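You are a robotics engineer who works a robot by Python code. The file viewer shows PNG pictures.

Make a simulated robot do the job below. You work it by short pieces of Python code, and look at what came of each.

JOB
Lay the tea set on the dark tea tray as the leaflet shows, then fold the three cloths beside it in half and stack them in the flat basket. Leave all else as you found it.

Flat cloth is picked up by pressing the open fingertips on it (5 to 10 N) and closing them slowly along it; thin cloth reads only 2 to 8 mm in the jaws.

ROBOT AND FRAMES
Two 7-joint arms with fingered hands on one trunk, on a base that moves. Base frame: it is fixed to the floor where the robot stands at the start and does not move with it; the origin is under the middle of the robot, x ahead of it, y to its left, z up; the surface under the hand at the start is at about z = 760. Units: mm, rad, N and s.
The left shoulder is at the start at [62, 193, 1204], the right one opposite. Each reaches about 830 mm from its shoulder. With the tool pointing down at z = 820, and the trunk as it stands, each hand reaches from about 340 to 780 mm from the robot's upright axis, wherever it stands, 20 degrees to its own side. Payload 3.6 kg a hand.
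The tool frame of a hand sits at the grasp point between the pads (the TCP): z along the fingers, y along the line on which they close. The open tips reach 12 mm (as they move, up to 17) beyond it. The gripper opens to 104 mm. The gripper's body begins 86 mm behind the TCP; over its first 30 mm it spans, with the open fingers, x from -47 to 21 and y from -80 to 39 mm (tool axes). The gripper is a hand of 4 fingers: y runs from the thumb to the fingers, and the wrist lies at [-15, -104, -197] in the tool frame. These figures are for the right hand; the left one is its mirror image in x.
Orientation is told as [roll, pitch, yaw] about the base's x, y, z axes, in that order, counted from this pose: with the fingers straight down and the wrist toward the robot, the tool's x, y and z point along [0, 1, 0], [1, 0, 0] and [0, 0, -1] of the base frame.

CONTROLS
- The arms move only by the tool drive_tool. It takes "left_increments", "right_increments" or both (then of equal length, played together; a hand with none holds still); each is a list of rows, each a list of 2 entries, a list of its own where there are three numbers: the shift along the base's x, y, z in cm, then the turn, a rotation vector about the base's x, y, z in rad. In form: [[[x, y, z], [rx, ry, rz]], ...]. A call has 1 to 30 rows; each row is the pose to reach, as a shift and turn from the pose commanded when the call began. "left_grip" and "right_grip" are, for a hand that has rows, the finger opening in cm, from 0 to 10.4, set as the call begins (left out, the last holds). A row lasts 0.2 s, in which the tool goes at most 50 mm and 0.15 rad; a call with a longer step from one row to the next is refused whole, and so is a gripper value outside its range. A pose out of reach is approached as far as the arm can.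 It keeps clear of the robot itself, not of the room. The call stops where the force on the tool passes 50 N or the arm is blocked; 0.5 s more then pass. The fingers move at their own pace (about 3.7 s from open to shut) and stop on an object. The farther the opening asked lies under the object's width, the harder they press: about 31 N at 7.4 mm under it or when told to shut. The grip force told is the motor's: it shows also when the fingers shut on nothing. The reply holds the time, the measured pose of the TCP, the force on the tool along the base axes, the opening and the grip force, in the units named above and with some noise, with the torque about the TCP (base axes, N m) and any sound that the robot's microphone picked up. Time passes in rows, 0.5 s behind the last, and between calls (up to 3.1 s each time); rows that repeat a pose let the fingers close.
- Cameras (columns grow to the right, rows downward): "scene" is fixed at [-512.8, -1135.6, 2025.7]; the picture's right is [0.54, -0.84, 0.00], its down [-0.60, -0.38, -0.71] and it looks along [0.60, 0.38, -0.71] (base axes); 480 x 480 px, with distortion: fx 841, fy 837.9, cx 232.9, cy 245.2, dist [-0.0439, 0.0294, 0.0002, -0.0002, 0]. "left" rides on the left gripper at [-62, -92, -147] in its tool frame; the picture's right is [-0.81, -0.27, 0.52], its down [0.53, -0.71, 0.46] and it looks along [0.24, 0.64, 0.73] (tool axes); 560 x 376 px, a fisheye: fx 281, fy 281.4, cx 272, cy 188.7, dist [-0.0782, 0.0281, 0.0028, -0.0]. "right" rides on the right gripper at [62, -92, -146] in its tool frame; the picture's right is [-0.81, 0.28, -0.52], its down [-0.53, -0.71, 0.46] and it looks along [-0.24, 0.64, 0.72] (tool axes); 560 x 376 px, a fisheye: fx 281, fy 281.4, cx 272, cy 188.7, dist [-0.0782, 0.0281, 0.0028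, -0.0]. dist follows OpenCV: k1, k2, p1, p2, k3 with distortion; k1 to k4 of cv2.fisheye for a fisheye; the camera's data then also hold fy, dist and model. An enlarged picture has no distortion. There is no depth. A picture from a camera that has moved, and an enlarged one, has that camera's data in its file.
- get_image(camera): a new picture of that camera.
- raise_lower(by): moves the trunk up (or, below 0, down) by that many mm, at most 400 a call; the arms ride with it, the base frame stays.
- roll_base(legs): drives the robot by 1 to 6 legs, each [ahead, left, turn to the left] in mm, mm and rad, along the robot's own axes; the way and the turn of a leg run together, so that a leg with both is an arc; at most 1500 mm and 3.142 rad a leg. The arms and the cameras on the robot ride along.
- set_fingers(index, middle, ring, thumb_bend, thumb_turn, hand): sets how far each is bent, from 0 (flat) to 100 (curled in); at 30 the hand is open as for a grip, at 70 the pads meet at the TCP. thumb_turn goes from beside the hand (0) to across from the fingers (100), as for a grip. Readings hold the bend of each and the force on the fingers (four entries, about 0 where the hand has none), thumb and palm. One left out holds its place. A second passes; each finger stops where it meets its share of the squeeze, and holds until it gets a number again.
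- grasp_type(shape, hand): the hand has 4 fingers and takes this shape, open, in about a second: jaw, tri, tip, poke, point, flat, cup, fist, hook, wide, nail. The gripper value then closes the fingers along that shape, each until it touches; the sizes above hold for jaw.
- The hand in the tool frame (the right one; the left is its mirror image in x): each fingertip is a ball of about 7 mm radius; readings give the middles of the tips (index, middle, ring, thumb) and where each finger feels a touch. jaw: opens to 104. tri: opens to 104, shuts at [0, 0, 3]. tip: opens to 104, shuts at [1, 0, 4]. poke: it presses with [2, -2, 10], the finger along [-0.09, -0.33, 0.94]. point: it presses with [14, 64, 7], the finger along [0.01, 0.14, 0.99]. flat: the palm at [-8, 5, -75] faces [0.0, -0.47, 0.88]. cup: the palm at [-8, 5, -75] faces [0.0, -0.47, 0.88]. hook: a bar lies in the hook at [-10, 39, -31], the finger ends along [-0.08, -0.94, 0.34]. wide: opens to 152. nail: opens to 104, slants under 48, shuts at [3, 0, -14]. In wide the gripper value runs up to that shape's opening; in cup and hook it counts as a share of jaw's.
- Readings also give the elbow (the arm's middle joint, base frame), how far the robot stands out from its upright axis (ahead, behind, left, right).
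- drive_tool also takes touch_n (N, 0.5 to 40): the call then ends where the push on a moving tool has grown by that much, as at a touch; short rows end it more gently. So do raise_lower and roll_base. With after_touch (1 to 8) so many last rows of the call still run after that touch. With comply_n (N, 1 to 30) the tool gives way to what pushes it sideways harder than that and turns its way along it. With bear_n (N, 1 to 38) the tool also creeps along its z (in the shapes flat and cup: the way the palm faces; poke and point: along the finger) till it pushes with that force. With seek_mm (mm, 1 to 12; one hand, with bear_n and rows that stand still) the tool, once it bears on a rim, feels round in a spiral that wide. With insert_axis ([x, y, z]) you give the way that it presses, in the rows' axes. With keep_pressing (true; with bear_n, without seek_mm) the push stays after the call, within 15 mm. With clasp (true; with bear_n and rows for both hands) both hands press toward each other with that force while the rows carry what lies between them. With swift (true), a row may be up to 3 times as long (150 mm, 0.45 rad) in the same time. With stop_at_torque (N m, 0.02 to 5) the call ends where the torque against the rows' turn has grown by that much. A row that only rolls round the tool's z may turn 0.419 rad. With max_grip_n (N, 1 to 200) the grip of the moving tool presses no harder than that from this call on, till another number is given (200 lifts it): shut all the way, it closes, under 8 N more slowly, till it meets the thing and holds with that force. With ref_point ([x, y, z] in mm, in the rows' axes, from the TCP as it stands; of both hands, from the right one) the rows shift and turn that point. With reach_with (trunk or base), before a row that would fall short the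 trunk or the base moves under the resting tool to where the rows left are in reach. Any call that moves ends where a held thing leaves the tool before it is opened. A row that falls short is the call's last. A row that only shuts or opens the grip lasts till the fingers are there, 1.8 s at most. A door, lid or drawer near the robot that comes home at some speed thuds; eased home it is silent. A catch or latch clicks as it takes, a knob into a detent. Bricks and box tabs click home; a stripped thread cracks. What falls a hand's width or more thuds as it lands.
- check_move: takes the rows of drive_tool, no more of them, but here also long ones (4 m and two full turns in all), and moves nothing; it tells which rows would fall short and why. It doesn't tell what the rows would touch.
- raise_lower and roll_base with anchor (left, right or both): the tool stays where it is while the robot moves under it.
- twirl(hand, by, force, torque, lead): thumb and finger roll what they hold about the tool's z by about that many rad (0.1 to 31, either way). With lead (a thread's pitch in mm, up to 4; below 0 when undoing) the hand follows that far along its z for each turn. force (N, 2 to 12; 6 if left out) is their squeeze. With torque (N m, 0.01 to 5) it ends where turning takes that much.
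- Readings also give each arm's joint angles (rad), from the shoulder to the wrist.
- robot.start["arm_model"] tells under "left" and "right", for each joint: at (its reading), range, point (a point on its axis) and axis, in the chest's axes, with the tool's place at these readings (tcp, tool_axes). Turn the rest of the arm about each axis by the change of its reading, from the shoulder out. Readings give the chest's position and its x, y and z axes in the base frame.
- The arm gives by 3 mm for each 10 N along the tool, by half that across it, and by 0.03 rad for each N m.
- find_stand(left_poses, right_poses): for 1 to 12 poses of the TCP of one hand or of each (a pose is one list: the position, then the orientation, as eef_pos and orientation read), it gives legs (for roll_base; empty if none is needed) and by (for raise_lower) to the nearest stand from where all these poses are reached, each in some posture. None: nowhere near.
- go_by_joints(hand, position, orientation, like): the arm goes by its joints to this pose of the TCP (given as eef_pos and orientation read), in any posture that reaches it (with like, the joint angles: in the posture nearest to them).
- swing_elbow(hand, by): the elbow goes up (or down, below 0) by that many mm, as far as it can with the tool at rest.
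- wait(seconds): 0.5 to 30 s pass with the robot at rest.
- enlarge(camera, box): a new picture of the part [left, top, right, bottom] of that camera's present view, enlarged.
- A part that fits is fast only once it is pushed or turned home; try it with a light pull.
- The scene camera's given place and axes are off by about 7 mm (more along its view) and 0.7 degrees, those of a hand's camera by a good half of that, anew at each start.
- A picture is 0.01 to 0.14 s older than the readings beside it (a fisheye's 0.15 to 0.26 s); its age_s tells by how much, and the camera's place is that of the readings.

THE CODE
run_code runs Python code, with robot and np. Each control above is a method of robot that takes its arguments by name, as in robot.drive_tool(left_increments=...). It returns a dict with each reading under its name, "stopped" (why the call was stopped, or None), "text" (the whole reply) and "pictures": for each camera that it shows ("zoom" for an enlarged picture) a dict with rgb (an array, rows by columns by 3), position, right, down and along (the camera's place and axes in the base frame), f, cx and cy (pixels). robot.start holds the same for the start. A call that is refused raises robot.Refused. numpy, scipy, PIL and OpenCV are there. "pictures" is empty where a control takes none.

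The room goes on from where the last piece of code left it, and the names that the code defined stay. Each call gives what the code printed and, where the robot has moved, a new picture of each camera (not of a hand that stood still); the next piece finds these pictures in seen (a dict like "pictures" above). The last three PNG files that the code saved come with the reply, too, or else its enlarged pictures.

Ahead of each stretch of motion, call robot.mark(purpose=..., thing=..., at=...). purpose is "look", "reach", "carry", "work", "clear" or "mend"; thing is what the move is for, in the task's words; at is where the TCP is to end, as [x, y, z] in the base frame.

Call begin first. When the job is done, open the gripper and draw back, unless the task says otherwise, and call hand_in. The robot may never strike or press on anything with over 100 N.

Request:
begin()

```text
The code runs in /workdir/runs/start0.
time_s: 0.0
left_eef_pos: [497.6, -71.8, 910.0]
left_orientation: [0.0, -0.002, -0.002]
left_wrist_force: [0.0, 0.0, 0.0]
left_torque: [0.0, 0.0, 0.0]
left_gripper_width: 103.8
left_gripper_force: 0.0
left_shape: jaw
left_bend: [30.0, 30.0, 30.0, 30.0, 97.0]
left_finger forces: [0.0, 0.1, 0.0, 0.0, 0.0, 0.0]
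left_fingertips: [[-6.7, 59.2, 3.2], [10.7, 59.2, 4.4], [28.2, 59.6, -0.1], [0.3, -59.4, 1.5]]
left_joint angles: [1.171, 0.04, -0.965, 1.77, 0.099, -1.785, 0.984]
left_elbow: [284.0, 181.0, 983.0]
right_eef_pos: [307.9, -374.1, 976.5]
right_orientation: [0.0, -0.002, 0.0]
right_wrist_force: [0.0, 0.0, 0.0]
right_torque: [0.0, 0.0, 0.0]
right_gripper_width: 103.8
right_gripper_force: 0.0
right_shape: jaw
right_bend: [30.0, 30.0, 30.0, 30.0, 97.0]
right_finger forces: [0.0, 0.1, 0.0, 0.1, 0.0, 0.1]
right_fingertips: [[5.8, 57.8, 3.3], [-10.6, 59.6, 3.8], [-27.7, 59.5, 0.4], [-0.2, -59.0, 2.2]]
right_joint angles: [-0.138, 0.754, 0.922, 2.506, 1.1, -1.546, 0.208]
right_elbow: [-38.0, -423.0, 1017.0]
trunk travel left (down, up): [-435.0, 101.0]
robot x, y, heading: [-1.5, -2.8, -0.001]
stands out: [570.0, 260.0, 260.0, 500.0]
chest position: [43.9, -0.0, 1212.5]
chest axes: [[0.9067, 0.0, -0.4218], [0.0, 1.0, 0.0], [0.4218, 0.0, 0.9067]]
at 0 s; pictures: scene, right, left
```

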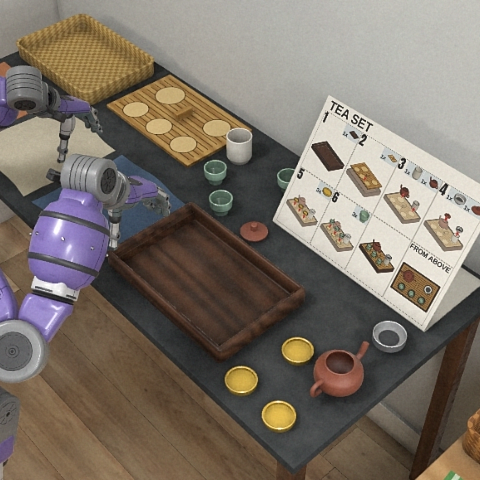

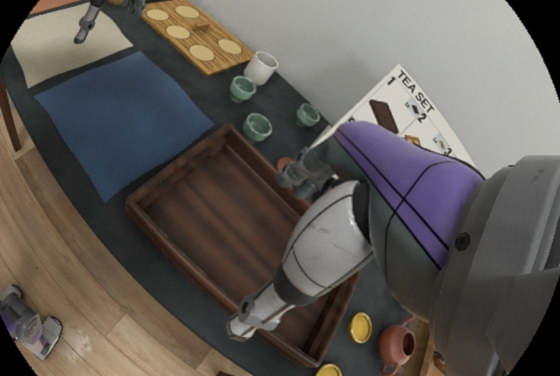

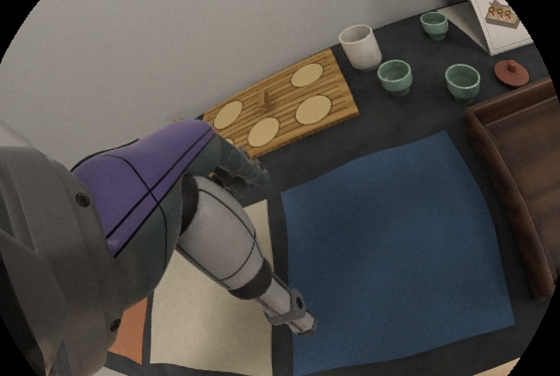

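```python
import numpy as np, cv2
from PIL import Image
print(robot.start.keys())
for k,v in robot.start['pictures'].items():
    print(k,{a:(b if a!='rgb' else b.shape) for a,b in v.items()})
r=robot.enlarge(camera='scene',box=[270,90,480,330])
print(r['text'])
z=r['pictures']['zoom']; print({a:(b if a!='rgb' else b.shape) for a,b in z.items()})
r=robot.enlarge(camera='scene',box=[300,90,420,210])
r=robot.enlarge(camera='scene',box=[370,130,480,240])
```

```text
dict_keys(['stopped', 'text', 'time_s', 'left_eef_pos', 'left_orientation', 'left_wrist_force', 'left_torque', 'left_gripper_width', 'left_gripper_force', 'left_shape', 'left_bend', 'left_finger forces', 'left_fingertips', 'left_joint angles', 'left_elbow', 'right_eef_pos', 'right_orientation', 'right_wrist_force', 'right_torque', 'right_gripper_width', 'right_gripper_force', 'right_shape', 'right_bend', 'right_finger forces', 'right_fingertips', 'right_joint angles', 'right_elbow', 'trunk travel left (down, up)', 'robot x, y, heading', 'stands out', 'chest position', 'chest axes', 'pictures', 'arm_model'])
scene {'position': array([ -512.8, -1135.6,  2025.7]), 'right': array([ 0.5368, -0.8437,  0.    ]), 'down': array([-0.5953, -0.3787, -0.7087]), 'along': array([ 0.5979,  0.3804, -0.7056]), 'f': 841.0, 'cx': 232.9, 'cy': 245.2, 'fy': 837.9, 'dist': array([-0.0439,  0.0294,  0.0002, -0.0002,  0.    ]), 'model': 'radial', 'age_s': 0.053, 'rgb': (480, 480, 3)}
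right {'position': array([ 215.5, -311.5, 1122.7]), 'right': array([ 0.2765, -0.8095,  0.518 ]), 'down': array([-0.7115, -0.5348, -0.4559]), 'along': array([ 0.646 , -0.2424, -0.7238]), 'f': 281.0, 'cx': 272.0, 'cy': 188.7, 'fy': 281.4, 'dist': array([-0.0782,  0.0281,  0.0028, -0.    ]), 'model': 'fisheye', 'age_s': 0.235, 'rgb': (376, 560, 3)}
left {'position': array([ 404.4, -133.4, 1056.1]), 'right': array([-0.2742, -0.8112, -0.5165]), 'down': array([-0.7135,  0.5317, -0.4563]), 'along': array([ 0.6447,  0.2434, -0.7247]), 'f': 281.0, 'cx': 272.0, 'cy': 188.7, 'fy': 281.4, 'dist': array([-0.0782,  0.0281,  0.0028, -0.    ]), 'model': 'fisheye', 'age_s': 0.168, 'rgb': (376, 560, 3)}
1.98 times; it has an f, cx and cy of its own
{'position': array([ -512.8, -1135.6,  2025.7]), 'right': array([ 0.5368, -0.8437,  0.    ]), 'down': array([-0.5953, -0.3787, -0.7087]), 'along': array([ 0.5979,  0.3804, -0.7056]), 'f': 1667.8, 'cx': -16.1, 'cy': 310.5, 'age_s': 0.053, 'rgb': (480, 480, 3)}
at 0 s; pictures: 002_zoom.png, 003_zoom.png, 004_zoom.png
```

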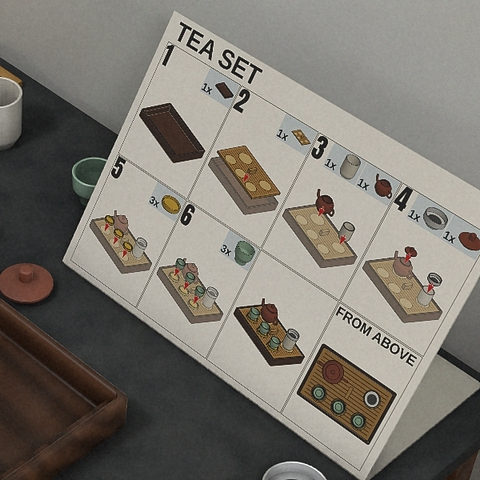

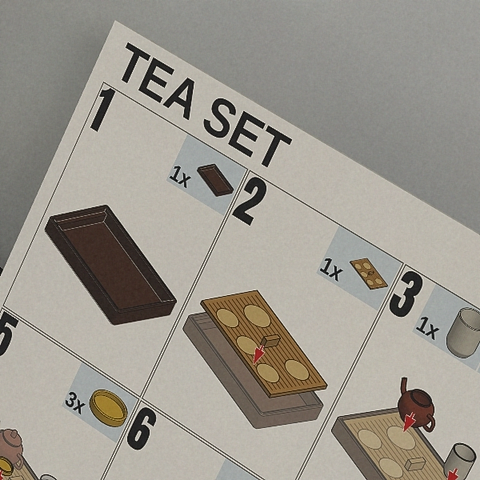

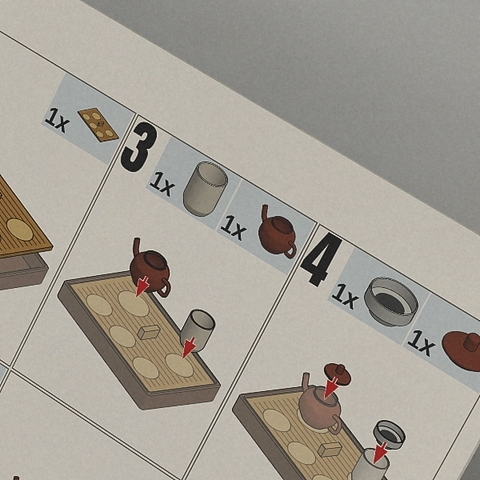

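```python
Z={}
def zoom(name,cam,box):
    r=robot.enlarge(camera=cam,box=box); Z[name]=r['pictures']['zoom']; return Z[name]
zoom('l4','scene',[405,180,480,255])
zoom('l5','scene',[275,175,365,265])
zoom('l7','scene',[355,230,445,320])
```

```text
at 0 s; pictures: 005_zoom.png, 006_zoom.png, 007_zoom.png
```

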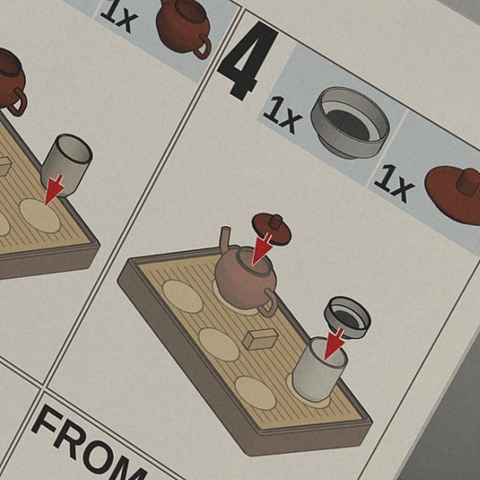

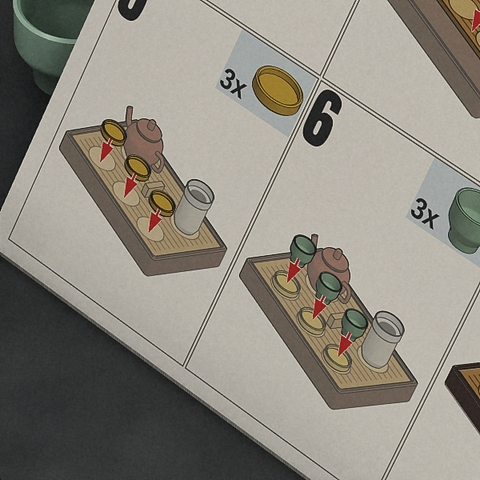

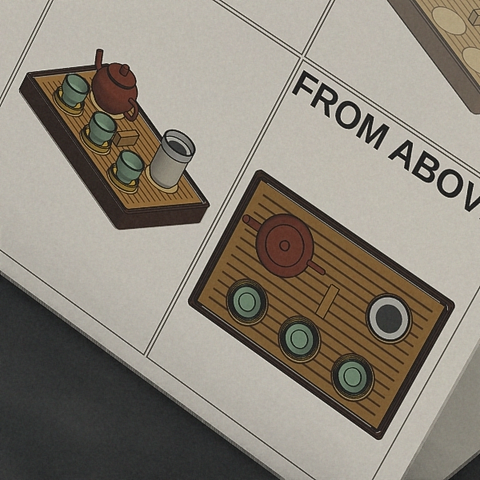

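```python
zoom('pot','scene',[295,305,415,425])
zoom('saucers','scene',[210,325,330,445])
zoom('cups','scene',[190,120,320,250])
```

```text
at 0 s; pictures: 008_zoom.png, 009_zoom.png, 010_zoom.png
```

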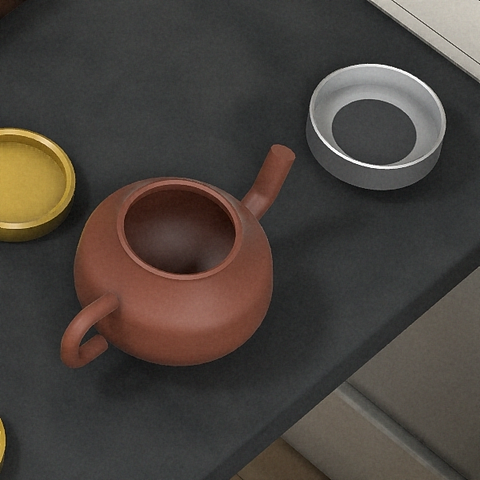

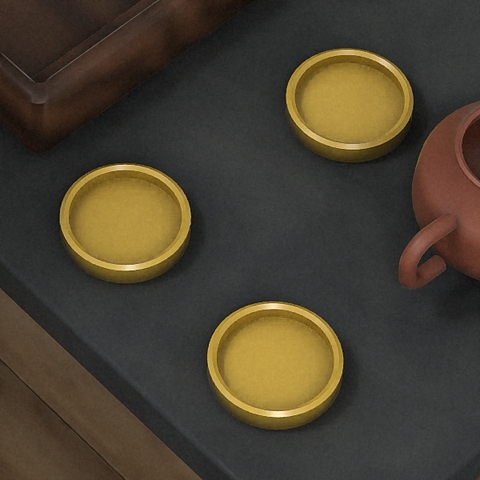

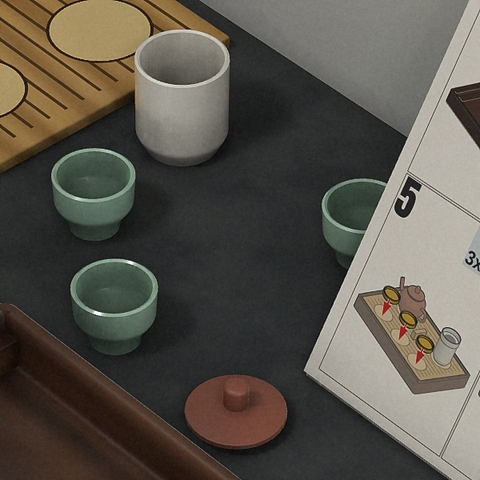

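```python
zoom('tray','scene',[100,170,315,385])
zoom('grate','scene',[100,55,255,210])
zoom('basket','scene',[0,0,190,190])
```

```text
at 0 s; pictures: 011_zoom.png, 012_zoom.png, 013_zoom.png
```

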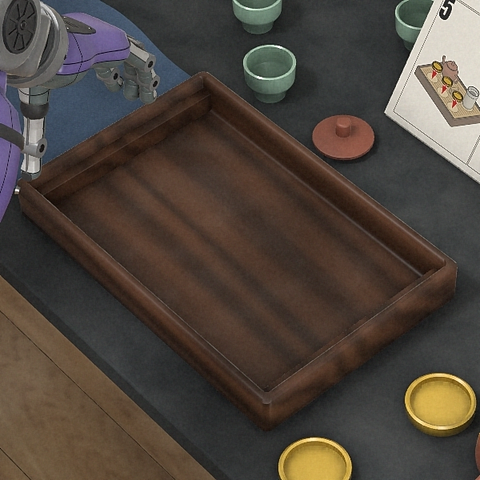

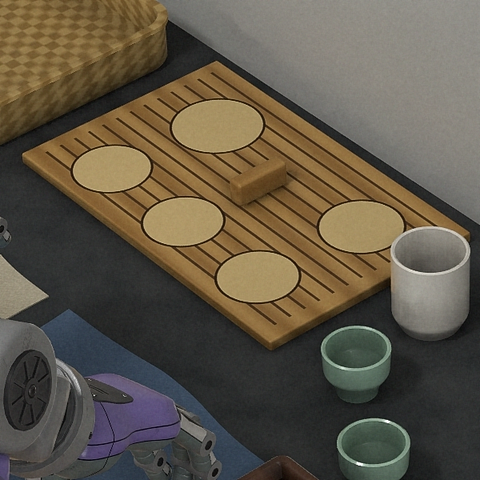

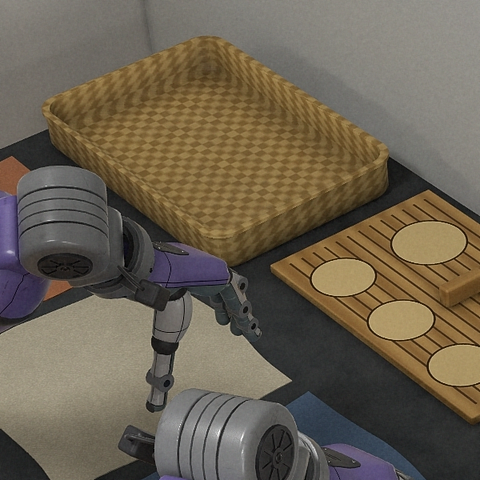

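```python
from scipy.spatial.transform import Rotation as Rot
from scipy.optimize import least_squares
def ray(p,u,v):
    fx=p['f'];fy=p.get('fy',fx)
    x=(u-p['cx'])/fx;y=(v-p['cy'])/fy
    m=p.get('model')
    if m=='fisheye':
        k=p['dist'];td=np.hypot(x,y);t=td
        for _ in range(20):
            f=t*(1+k[0]*t**2+k[1]*t**4+k[2]*t**6+k[3]*t**8)-td
            t-=f/(1+3*k[0]*t**2+5*k[1]*t**4+7*k[2]*t**6+9*k[3]*t**8)
        s=np.sin(t)/max(td,1e-9);d=np.array([x*s,y*s,np.cos(t)])
    elif m=='radial':
        q=cv2.undistortPoints(np.array([[[x,y]]],float),np.eye(3),np.array(p['dist'],float))[0,0]
        d=np.array([q[0],q[1],1])
    else: d=np.array([x,y,1.])
    d=d[0]*np.array(p['right'])+d[1]*np.array(p['down'])+d[2]*np.array(p['along'])
    return np.array(p['position'],float),d/np.linalg.norm(d)
def proj(p,P):
    P=np.atleast_2d(np.array(P,float))-np.array(p['position'])
    c=np.stack([P@p['right'],P@p['down'],P@p['along']],1)
    fx=p['f'];fy=p.get('fy',fx);m=p.get('model')
    if m=='fisheye':
        k=p['dist'];r=np.hypot(c[:,0],c[:,1]);t=np.arctan2(r,c[:,2])
        td=t*(1+k[0]*t**2+k[1]*t**4+k[2]*t**6+k[3]*t**8);s=td/np.maximum(r,1e-9)
        x=c[:,0]*s;y=c[:,1]*s
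    else:
        x=c[:,0]/c[:,2];y=c[:,1]/c[:,2]
        if m=='radial':
            k=p['dist'];r2=x*x+y*y;s=1+k[0]*r2+k[1]*r2**2+k[4]*r2**3
            x,y=x*s+2*k[2]*x*y+k[3]*(r2+2*x*x),y*s+k[2]*(r2+2*y*y)+2*k[3]*x*y
    return np.stack([x*fx+p['cx'],y*fy+p['cy']],1)
def onz(p,u,v,z):
    o,d=ray(p,u,v);return o+d*(z-o[2])/d[2]
def tri(*obs):
    A=np.zeros((3,3));b=np.zeros(3);rs=[]
    for p,u,v in obs:
        o,d=ray(p,u,v);M=np.eye(3)-np.outer(d,d);A+=M;b+=M@o;rs.append((o,M))
    X=np.linalg.solve(A,b)
    return X.round(1),[round(float(np.linalg.norm(M@(X-o))),1) for o,M in rs]
S0=robot.start['pictures']
zoom('L1','left',[320,0,560,160])
zoom('L2','left',[190,30,380,190])
zoom('R1','right',[130,0,340,170])
for k in ['L1','L2','R1']: print({a:(b if a!='rgb' else b.shape) for a,b in Z[k].items()})
print(robot.start['arm_model'])
```

```text
{'position': array([ 404.4, -133.4, 1056.1]), 'right': array([-0.2742, -0.8112, -0.5165]), 'down': array([-0.7135,  0.5317, -0.4563]), 'along': array([ 0.6447,  0.2434, -0.7247]), 'f': 274.4, 'cx': -28.7, 'cy': 588.3, 'age_s': 0.168, 'rgb': (560, 560, 3)}
{'position': array([ 404.4, -133.4, 1056.1]), 'right': array([-0.2742, -0.8112, -0.5165]), 'down': array([-0.7135,  0.5317, -0.4563]), 'along': array([ 0.6447,  0.2434, -0.7247]), 'f': 673.9, 'cx': 236.9, 'cy': 515.0, 'age_s': 0.168, 'rgb': (560, 560, 3)}
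{'position': array([ 215.5, -311.5, 1122.7]), 'right': array([ 0.2765, -0.8095,  0.518 ]), 'down': array([-0.7115, -0.5348, -0.4559]), 'along': array([ 0.646 , -0.2424, -0.7238]), 'f': 542.8, 'cx': 392.4, 'cy': 558.5, 'age_s': 0.235, 'rgb': (560, 560, 3)}
{'left': {'at': [1.17077, 0.04032, -0.96552, 1.76976, 0.09879, -1.78512, 0.98367], 'range': [[-1.15192, 2.96706], [-0.40143, 2.56563], [-2.56563, 2.56563], [0.03491, 2.51327], [-2.86234, 2.86234], [-2.00713, 2.00713], [-3.00197, 3.00197]], 'point': [[20.0, 124.6, 0.0], [20.0, 192.6, 0.0], [106.1, 196.4, -36.4], [314.5, 181.2, -106.5], [348.3, 102.7, -61.4], [361.1, -56.6, 51.8], [409.6, -56.7, 26.0]], 'axis': [[0.0, -1.0, 0.0], [0.3894, 0.0, 0.9211], [-0.9203, -0.0404, 0.3891], [-0.299, -0.5686, -0.7664], [-0.0653, 0.8134, -0.578], [-0.3915, -0.5537, -0.735], [-0.883, 0.0012, 0.4694]], 'slides': [False, False, False, False, False, False, False], 'tcp': [539.1, -71.8, -82.8], 'tool_axes': [[0.0012, 1.0, -0.0002], [0.9063, -0.001, 0.4226], [0.4226, -0.0007, -0.9063]]}, 'right': {'at': [-0.13718, 0.75381, 0.92153, 2.50612, 1.09868, -1.54654, 0.20682], 'range': [[-1.15192, 2.96706], [-0.40143, 2.56563], [-2.56563, 2.56563], [0.03491, 2.51327], [-2.86234, 2.86234], [-2.00713, 2.00713], [-3.00197, 3.00197]], 'point': [[20.0, -124.6, 0.0], [20.0, -192.6, 0.0], [10.7, -256.7, -67.6], [8.5, -423.1, -212.0], [66.8, -429.6, -135.2], [160.8, -389.2, 31.8], [209.4, -389.2, 6.0]], 'axis': [[0.0, -1.0, 0.0], [-0.9906, 0.0, 0.1367], [-0.0997, -0.6844, -0.7223], [-0.7325, -0.4408, 0.5188], [0.4799, 0.2061, 0.8528], [0.0969, -0.9785, 0.1819], [0.8833, 0.0004, -0.4688]], 'slides': [False, False, False, False, False, False, False], 'tcp': [338.9, -374.1, -102.7], 'tool_axes': [[-0.0007, 1.0, -0.0005], [0.906, 0.0008, 0.4233], [0.4233, -0.0002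, -0.906]]}}
at 0 s; pictures: 014_zoom.png, 015_zoom.png, 016_zoom.png
```

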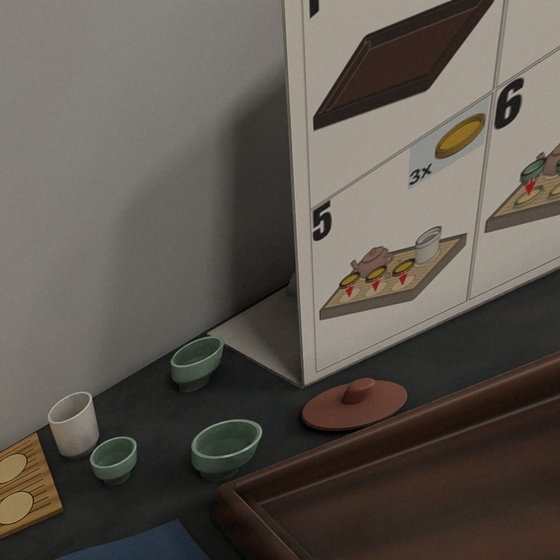

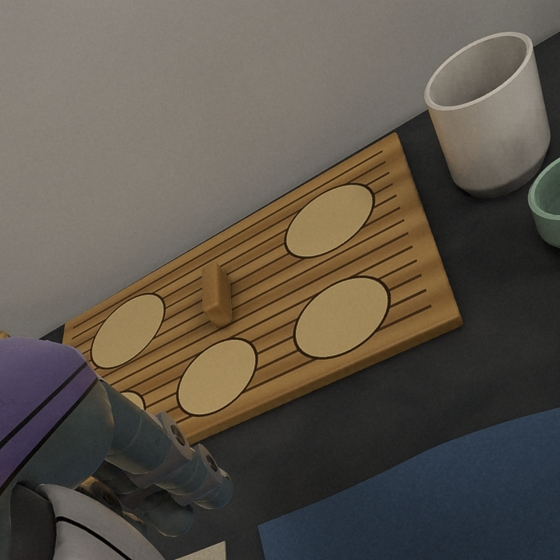

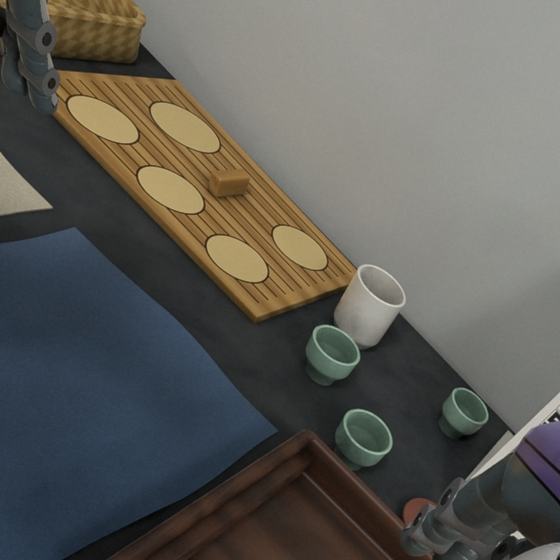

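```python
G=Z['grate'];C=Z['cups'];T=Z['tray'];L1=Z['L1'];L2=Z['L2'];R1=Z['R1']
print('disc pitcher',tri((G,362,227),(L2,330,220),(R1,300,247)))
print('disc R',tri((G,258,277),(L2,342,318),(R1,237,258)))
print('disc M',tri((G,183,221),(L2,217,377),(R1,170,190)))
print('disc pot',tri((G,217,126),(L2,128,331),(R1,185,127)))
print('disc L',tri((G,112,168),(R1,102,119)))
print('pitcher top',tri((C,182,57),(L2,479,71),(R1,380,286)))
print('cupA top',tri((C,93,173),(L1,114,451),(R1,335,345)))
print('cupB top',tri((C,114,285),(L1,227,438),(R1,367,432)))
print('cupC top',tri((C,362,204),(L1,197,352),(R1,469,406)))
print('blue corner',tri((G,72,310),(L2,259,525),(R1,75,228)))
print('cream corner',tri((G,48,296),(L2,225,542),(R1,52,208)))
print('lid knob',tri((C,236,384),(L1,362,384)))
def ortho(p,z,x0,x1,y0,y1,s=1.0,grid=50):
    xs=np.arange(x1,x0,-1/s);ys=np.arange(y1,y0,-1/s)
    X,Y=np.meshgrid(xs,ys,indexing='ij')
    P=np.stack([X.ravel(),Y.ravel(),np.full(X.size,z)],1)
    uv=proj(p,P).astype(np.float32)
    im=cv2.remap(np.ascontiguousarray(p['rgb']),uv[:,0].reshape(X.shape),uv[:,1].reshape(X.shape),cv2.INTER_CUBIC)
    if grid:
        ov=im.copy()
        for x in range(int(np.ceil(x0/grid))*grid,int(x1),grid):
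            r=int(round((x1-x)*s));cv2.line(ov,(0,r),(im.shape[1],r),(255,255,255),1);cv2.putText(im,str(x),(2,r-2),0,0.35,(255,255,0),1);cv2.putText(ov,str(x),(2,r-2),0,0.35,(255,255,0),1)
        for y in range(int(np.ceil(y0/grid))*grid,int(y1),grid):
            c=int(round((y1-y)*s));cv2.line(ov,(c,0),(c,im.shape[0]),(255,255,255),1);cv2.putText(im,str(y),(c+2,10),0,0.35,(255,255,0),1);cv2.putText(ov,str(y),(c+2,10),0,0.35,(255,255,0),1)
        im=cv2.addWeighted(im,0.75,ov,0.25,0)
    return im
Image.fromarray(ortho(S0['scene'],760,200,1050,-950,750,0.9,100)).save('o1.png')
Image.fromarray(ortho(S0['left'],760,200,1050,-950,750,0.9,100)).save('o2.png')
Image.fromarray(ortho(S0['right'],760,200,1050,-950,750,0.9,100)).save('o3.png')
```

```text
disc pitcher (array([ 901.4, -182.5,  742.7]), [5.5, 9.2, 10.2])
disc R (array([ 799.8, -147.2,  740.9]), [8.1, 10.8, 10.5])
disc M (array([839.4, -43.6, 731.9]), [7.6, 10.0, 11.6])
disc pot (array([973.5,  16.7, 730.9]), [7.0, 7.2, 12.4])
disc L (array([896.9,  75.4, 716. ]), [10.5, 10.5])
pitcher top (array([ 830.7, -292.7,  808.2]), [6.3, 9.0, 8.9])
cupA top (array([ 724.9, -290.4,  781.9]), [9.6, 10.0, 9.4])
cupB top (array([ 637.8, -361.6,  785. ]), [11.5, 10.3, 8.0])
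cupC top (array([ 788.8, -451.5,  784. ]), [7.6, 8.9, 6.1])
blue corner (array([695.2, -31.3, 726.9]), [14.3, 12.2, 11.3])
cream corner (array([697.4,  -5.8, 728.7]), [14.2, 12.2, 10.5])
lid knob (array([ 612.2, -468. ,  776.4]), [9.7, 9.7])
at 0 s; pictures: o1.png, o2.png, o3.png
```

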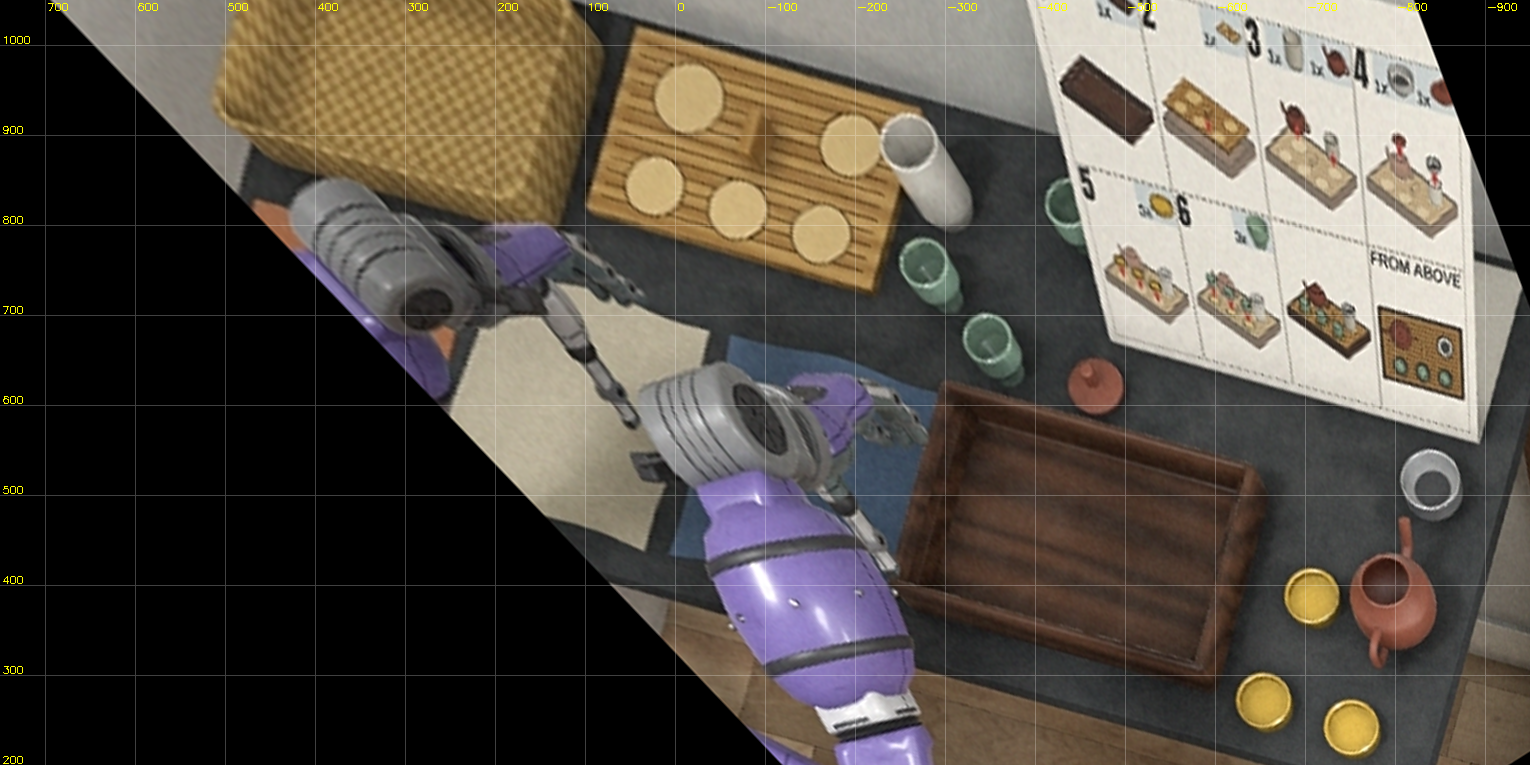

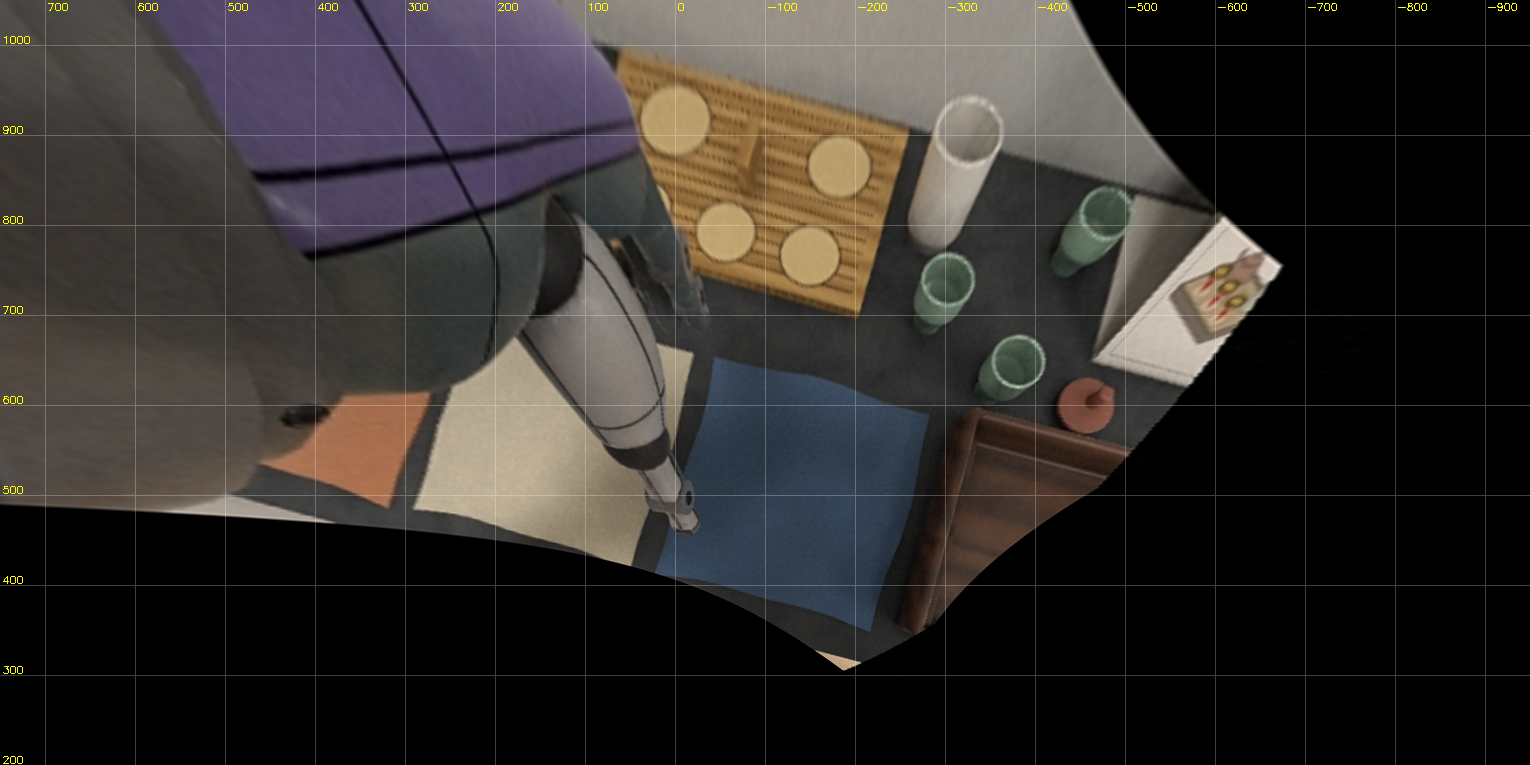

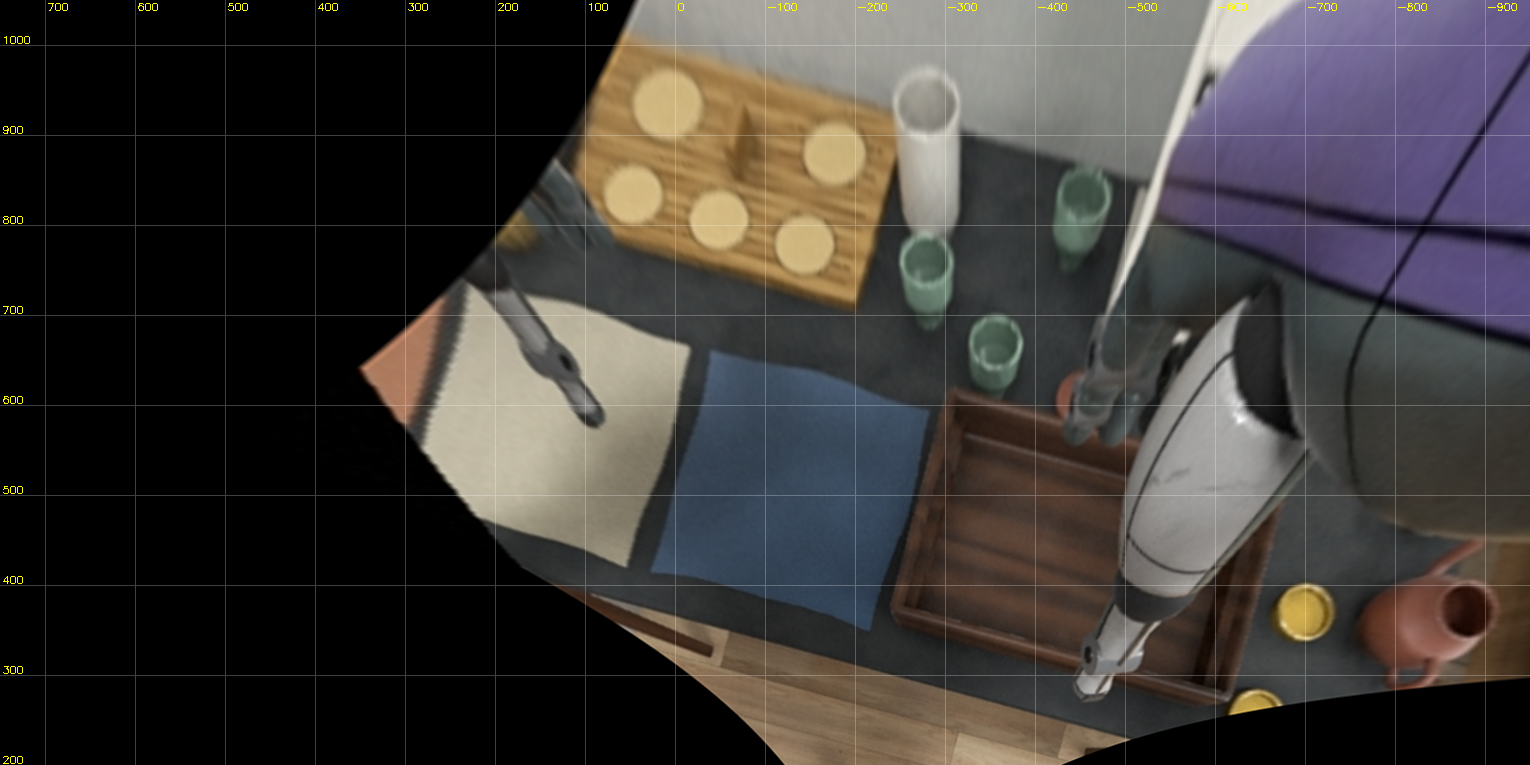

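```python
R0=np.array([[0,1,0],[1,0,0],[0,0,-1.]]).T
def Rtool(ori): return Rot.from_euler('xyz',ori).as_matrix()@R0
def tips(st,h):
    return np.array(st[h+'_eef_pos'])+np.array(st[h+'_fingertips'])@Rtool(st[h+'_orientation']).T
st=robot.start
a=zoom('tipsS','scene',[40,110,120,190])
b=zoom('tipsS2','scene',[95,185,180,270])
c=zoom('tipsR','right',[60,0,150,60])
def show(p,P,name,scale=2,rad=7):
    im=cv2.resize(np.ascontiguousarray(p['rgb']),None,fx=scale,fy=scale,interpolation=cv2.INTER_CUBIC)
    for X in P:
        u,v=proj(p,X)[0];d=(X-p['position'])@p['along']
        cv2.circle(im,(int((u+.5)*scale),int((v+.5)*scale)),int(rad*p['f']/d*scale),(255,0,0),1)
        print(name,round(u,1),round(v,1))
    Image.fromarray(im).save(name)
show(a,tips(st,'left'),'a.png');show(b,tips(st,'right'),'b.png');show(c,tips(st,'left'),'c.png')
```

```text
a.png 283.7 142.8
a.png 247.3 129.9
a.png 209.7 103.9
a.png 51.6 306.3
b.png 243.9 134.8
b.png 287.3 150.8
b.png 328.3 162.4
b.png 34.8 350.9
c.png 476.5 299.6
c.png 440.0 274.4
c.png 402.8 234.4
c.png 222.4 337.0
at 0 s; pictures: a.png, b.png, c.png
```

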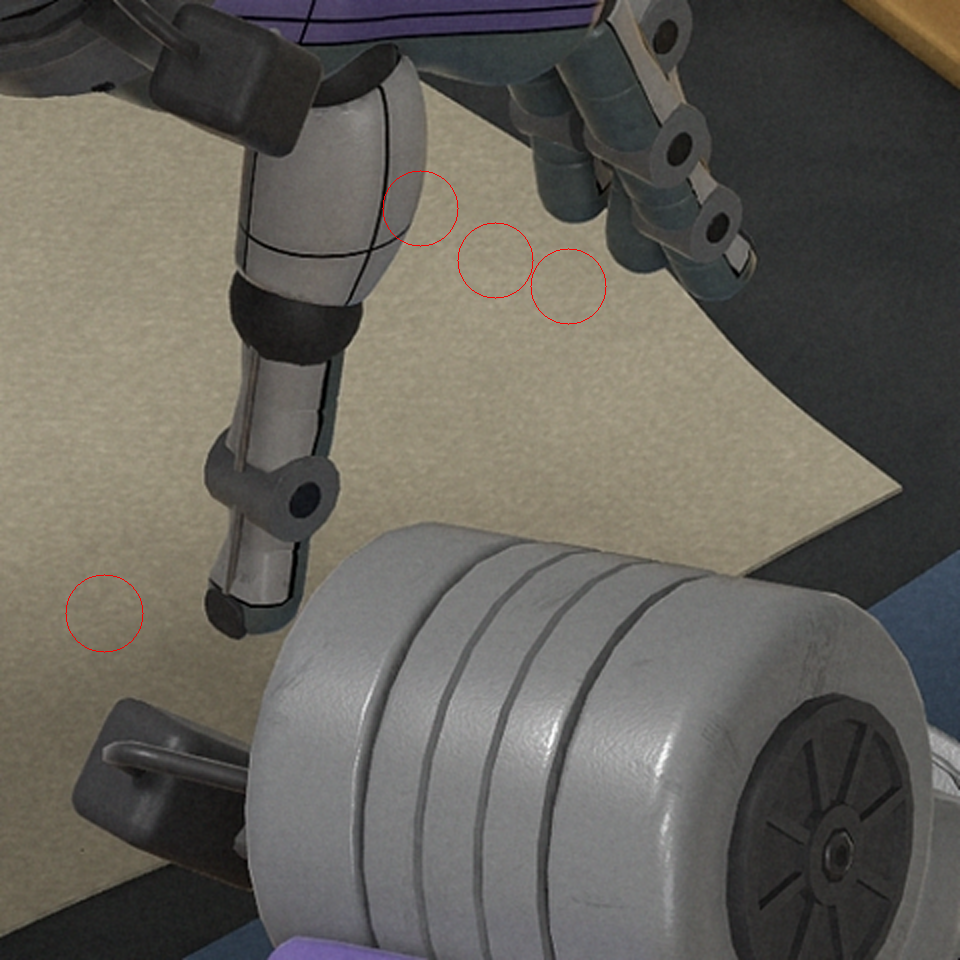

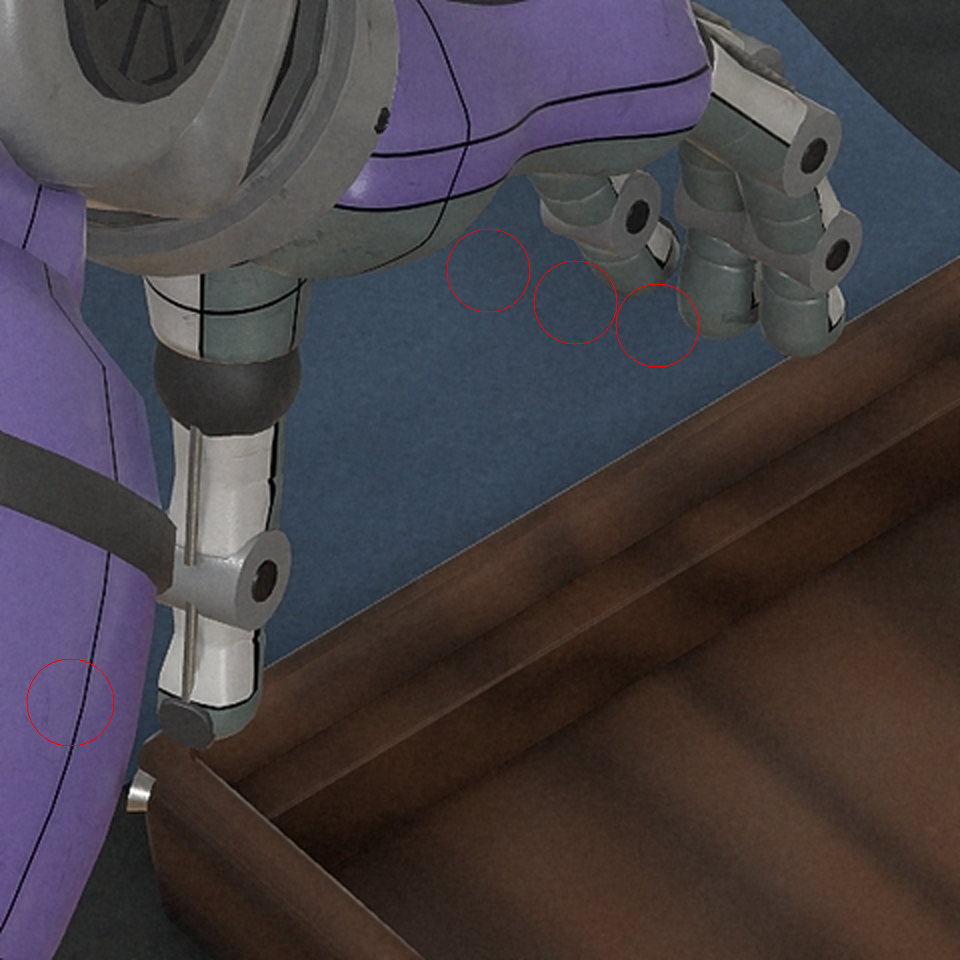

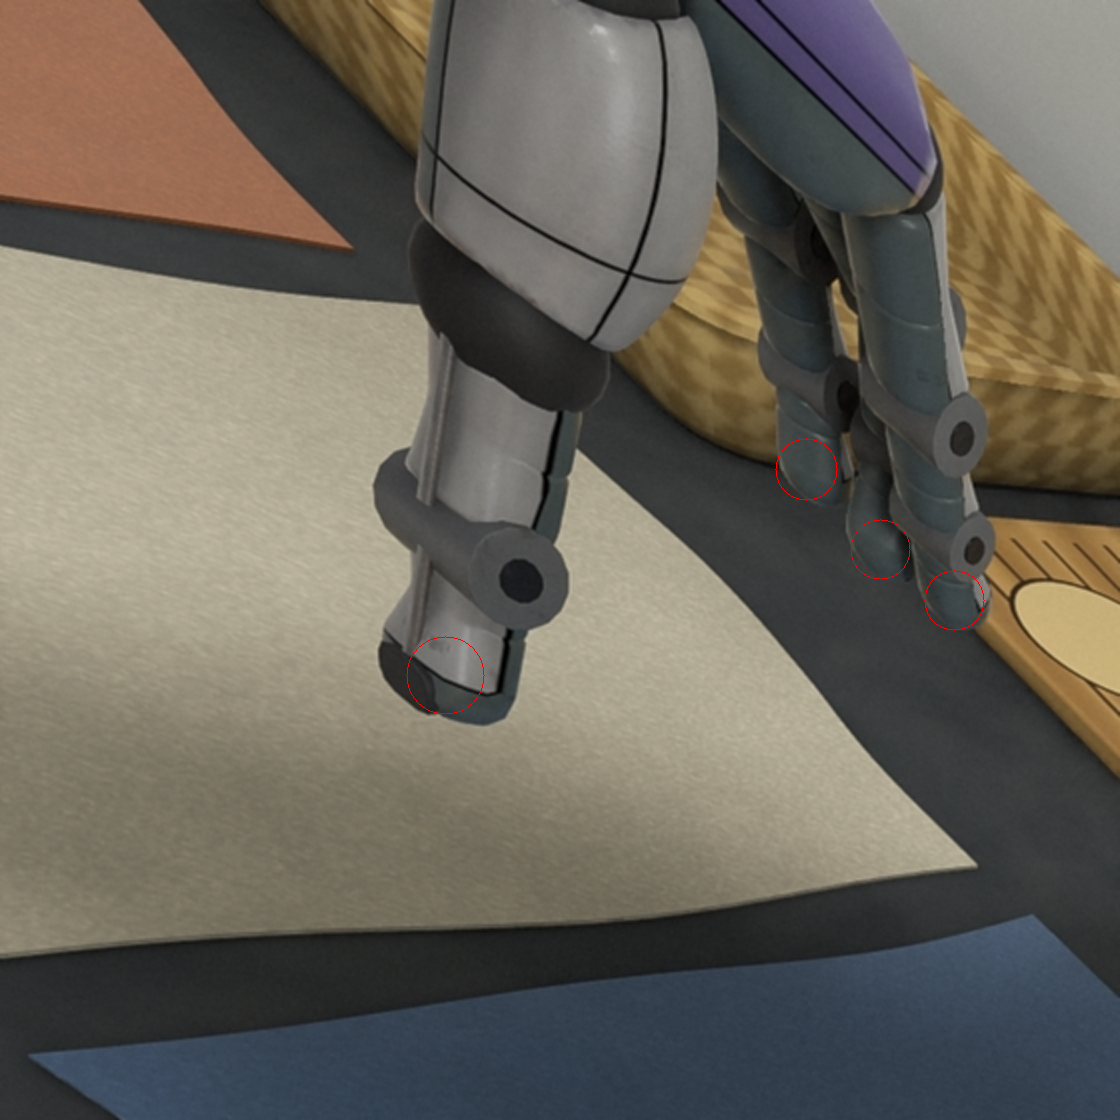

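```python
zoom('R2','right',[90,110,250,270])
zoom('R3','right',[280,256,440,376])
zoom('L3','left',[420,90,560,340])
```

```text
at 0 s; pictures: 020_zoom.png, 021_zoom.png, 022_zoom.png
```

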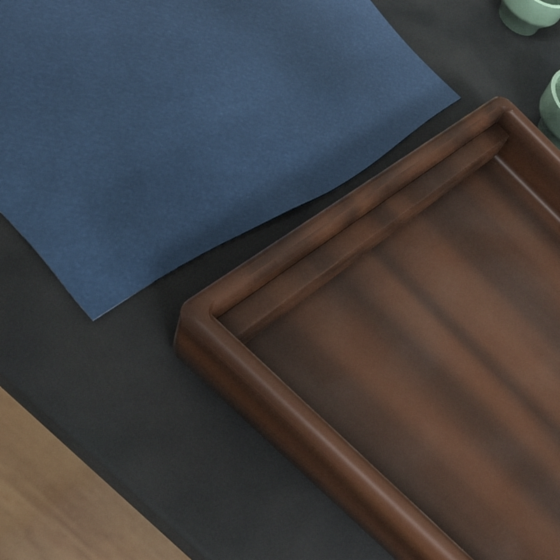

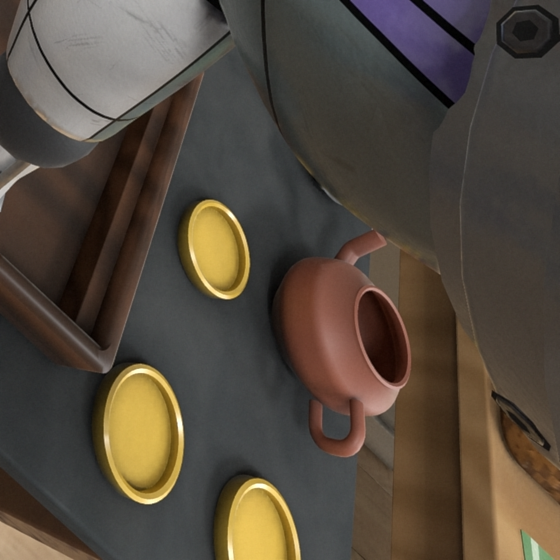

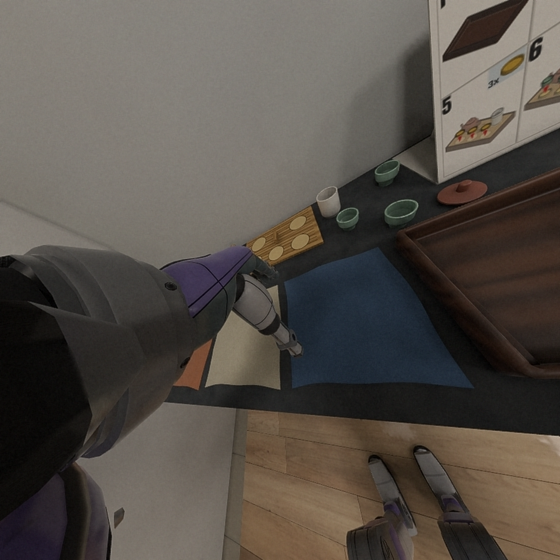

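```python
zoom('T1','scene',[150,190,230,270])
zoom('T2','scene',[240,255,320,335])
zoom('T3','scene',[180,295,260,375])
```

```text
at 0 s; pictures: 023_zoom.png, 024_zoom.png, 025_zoom.png
```

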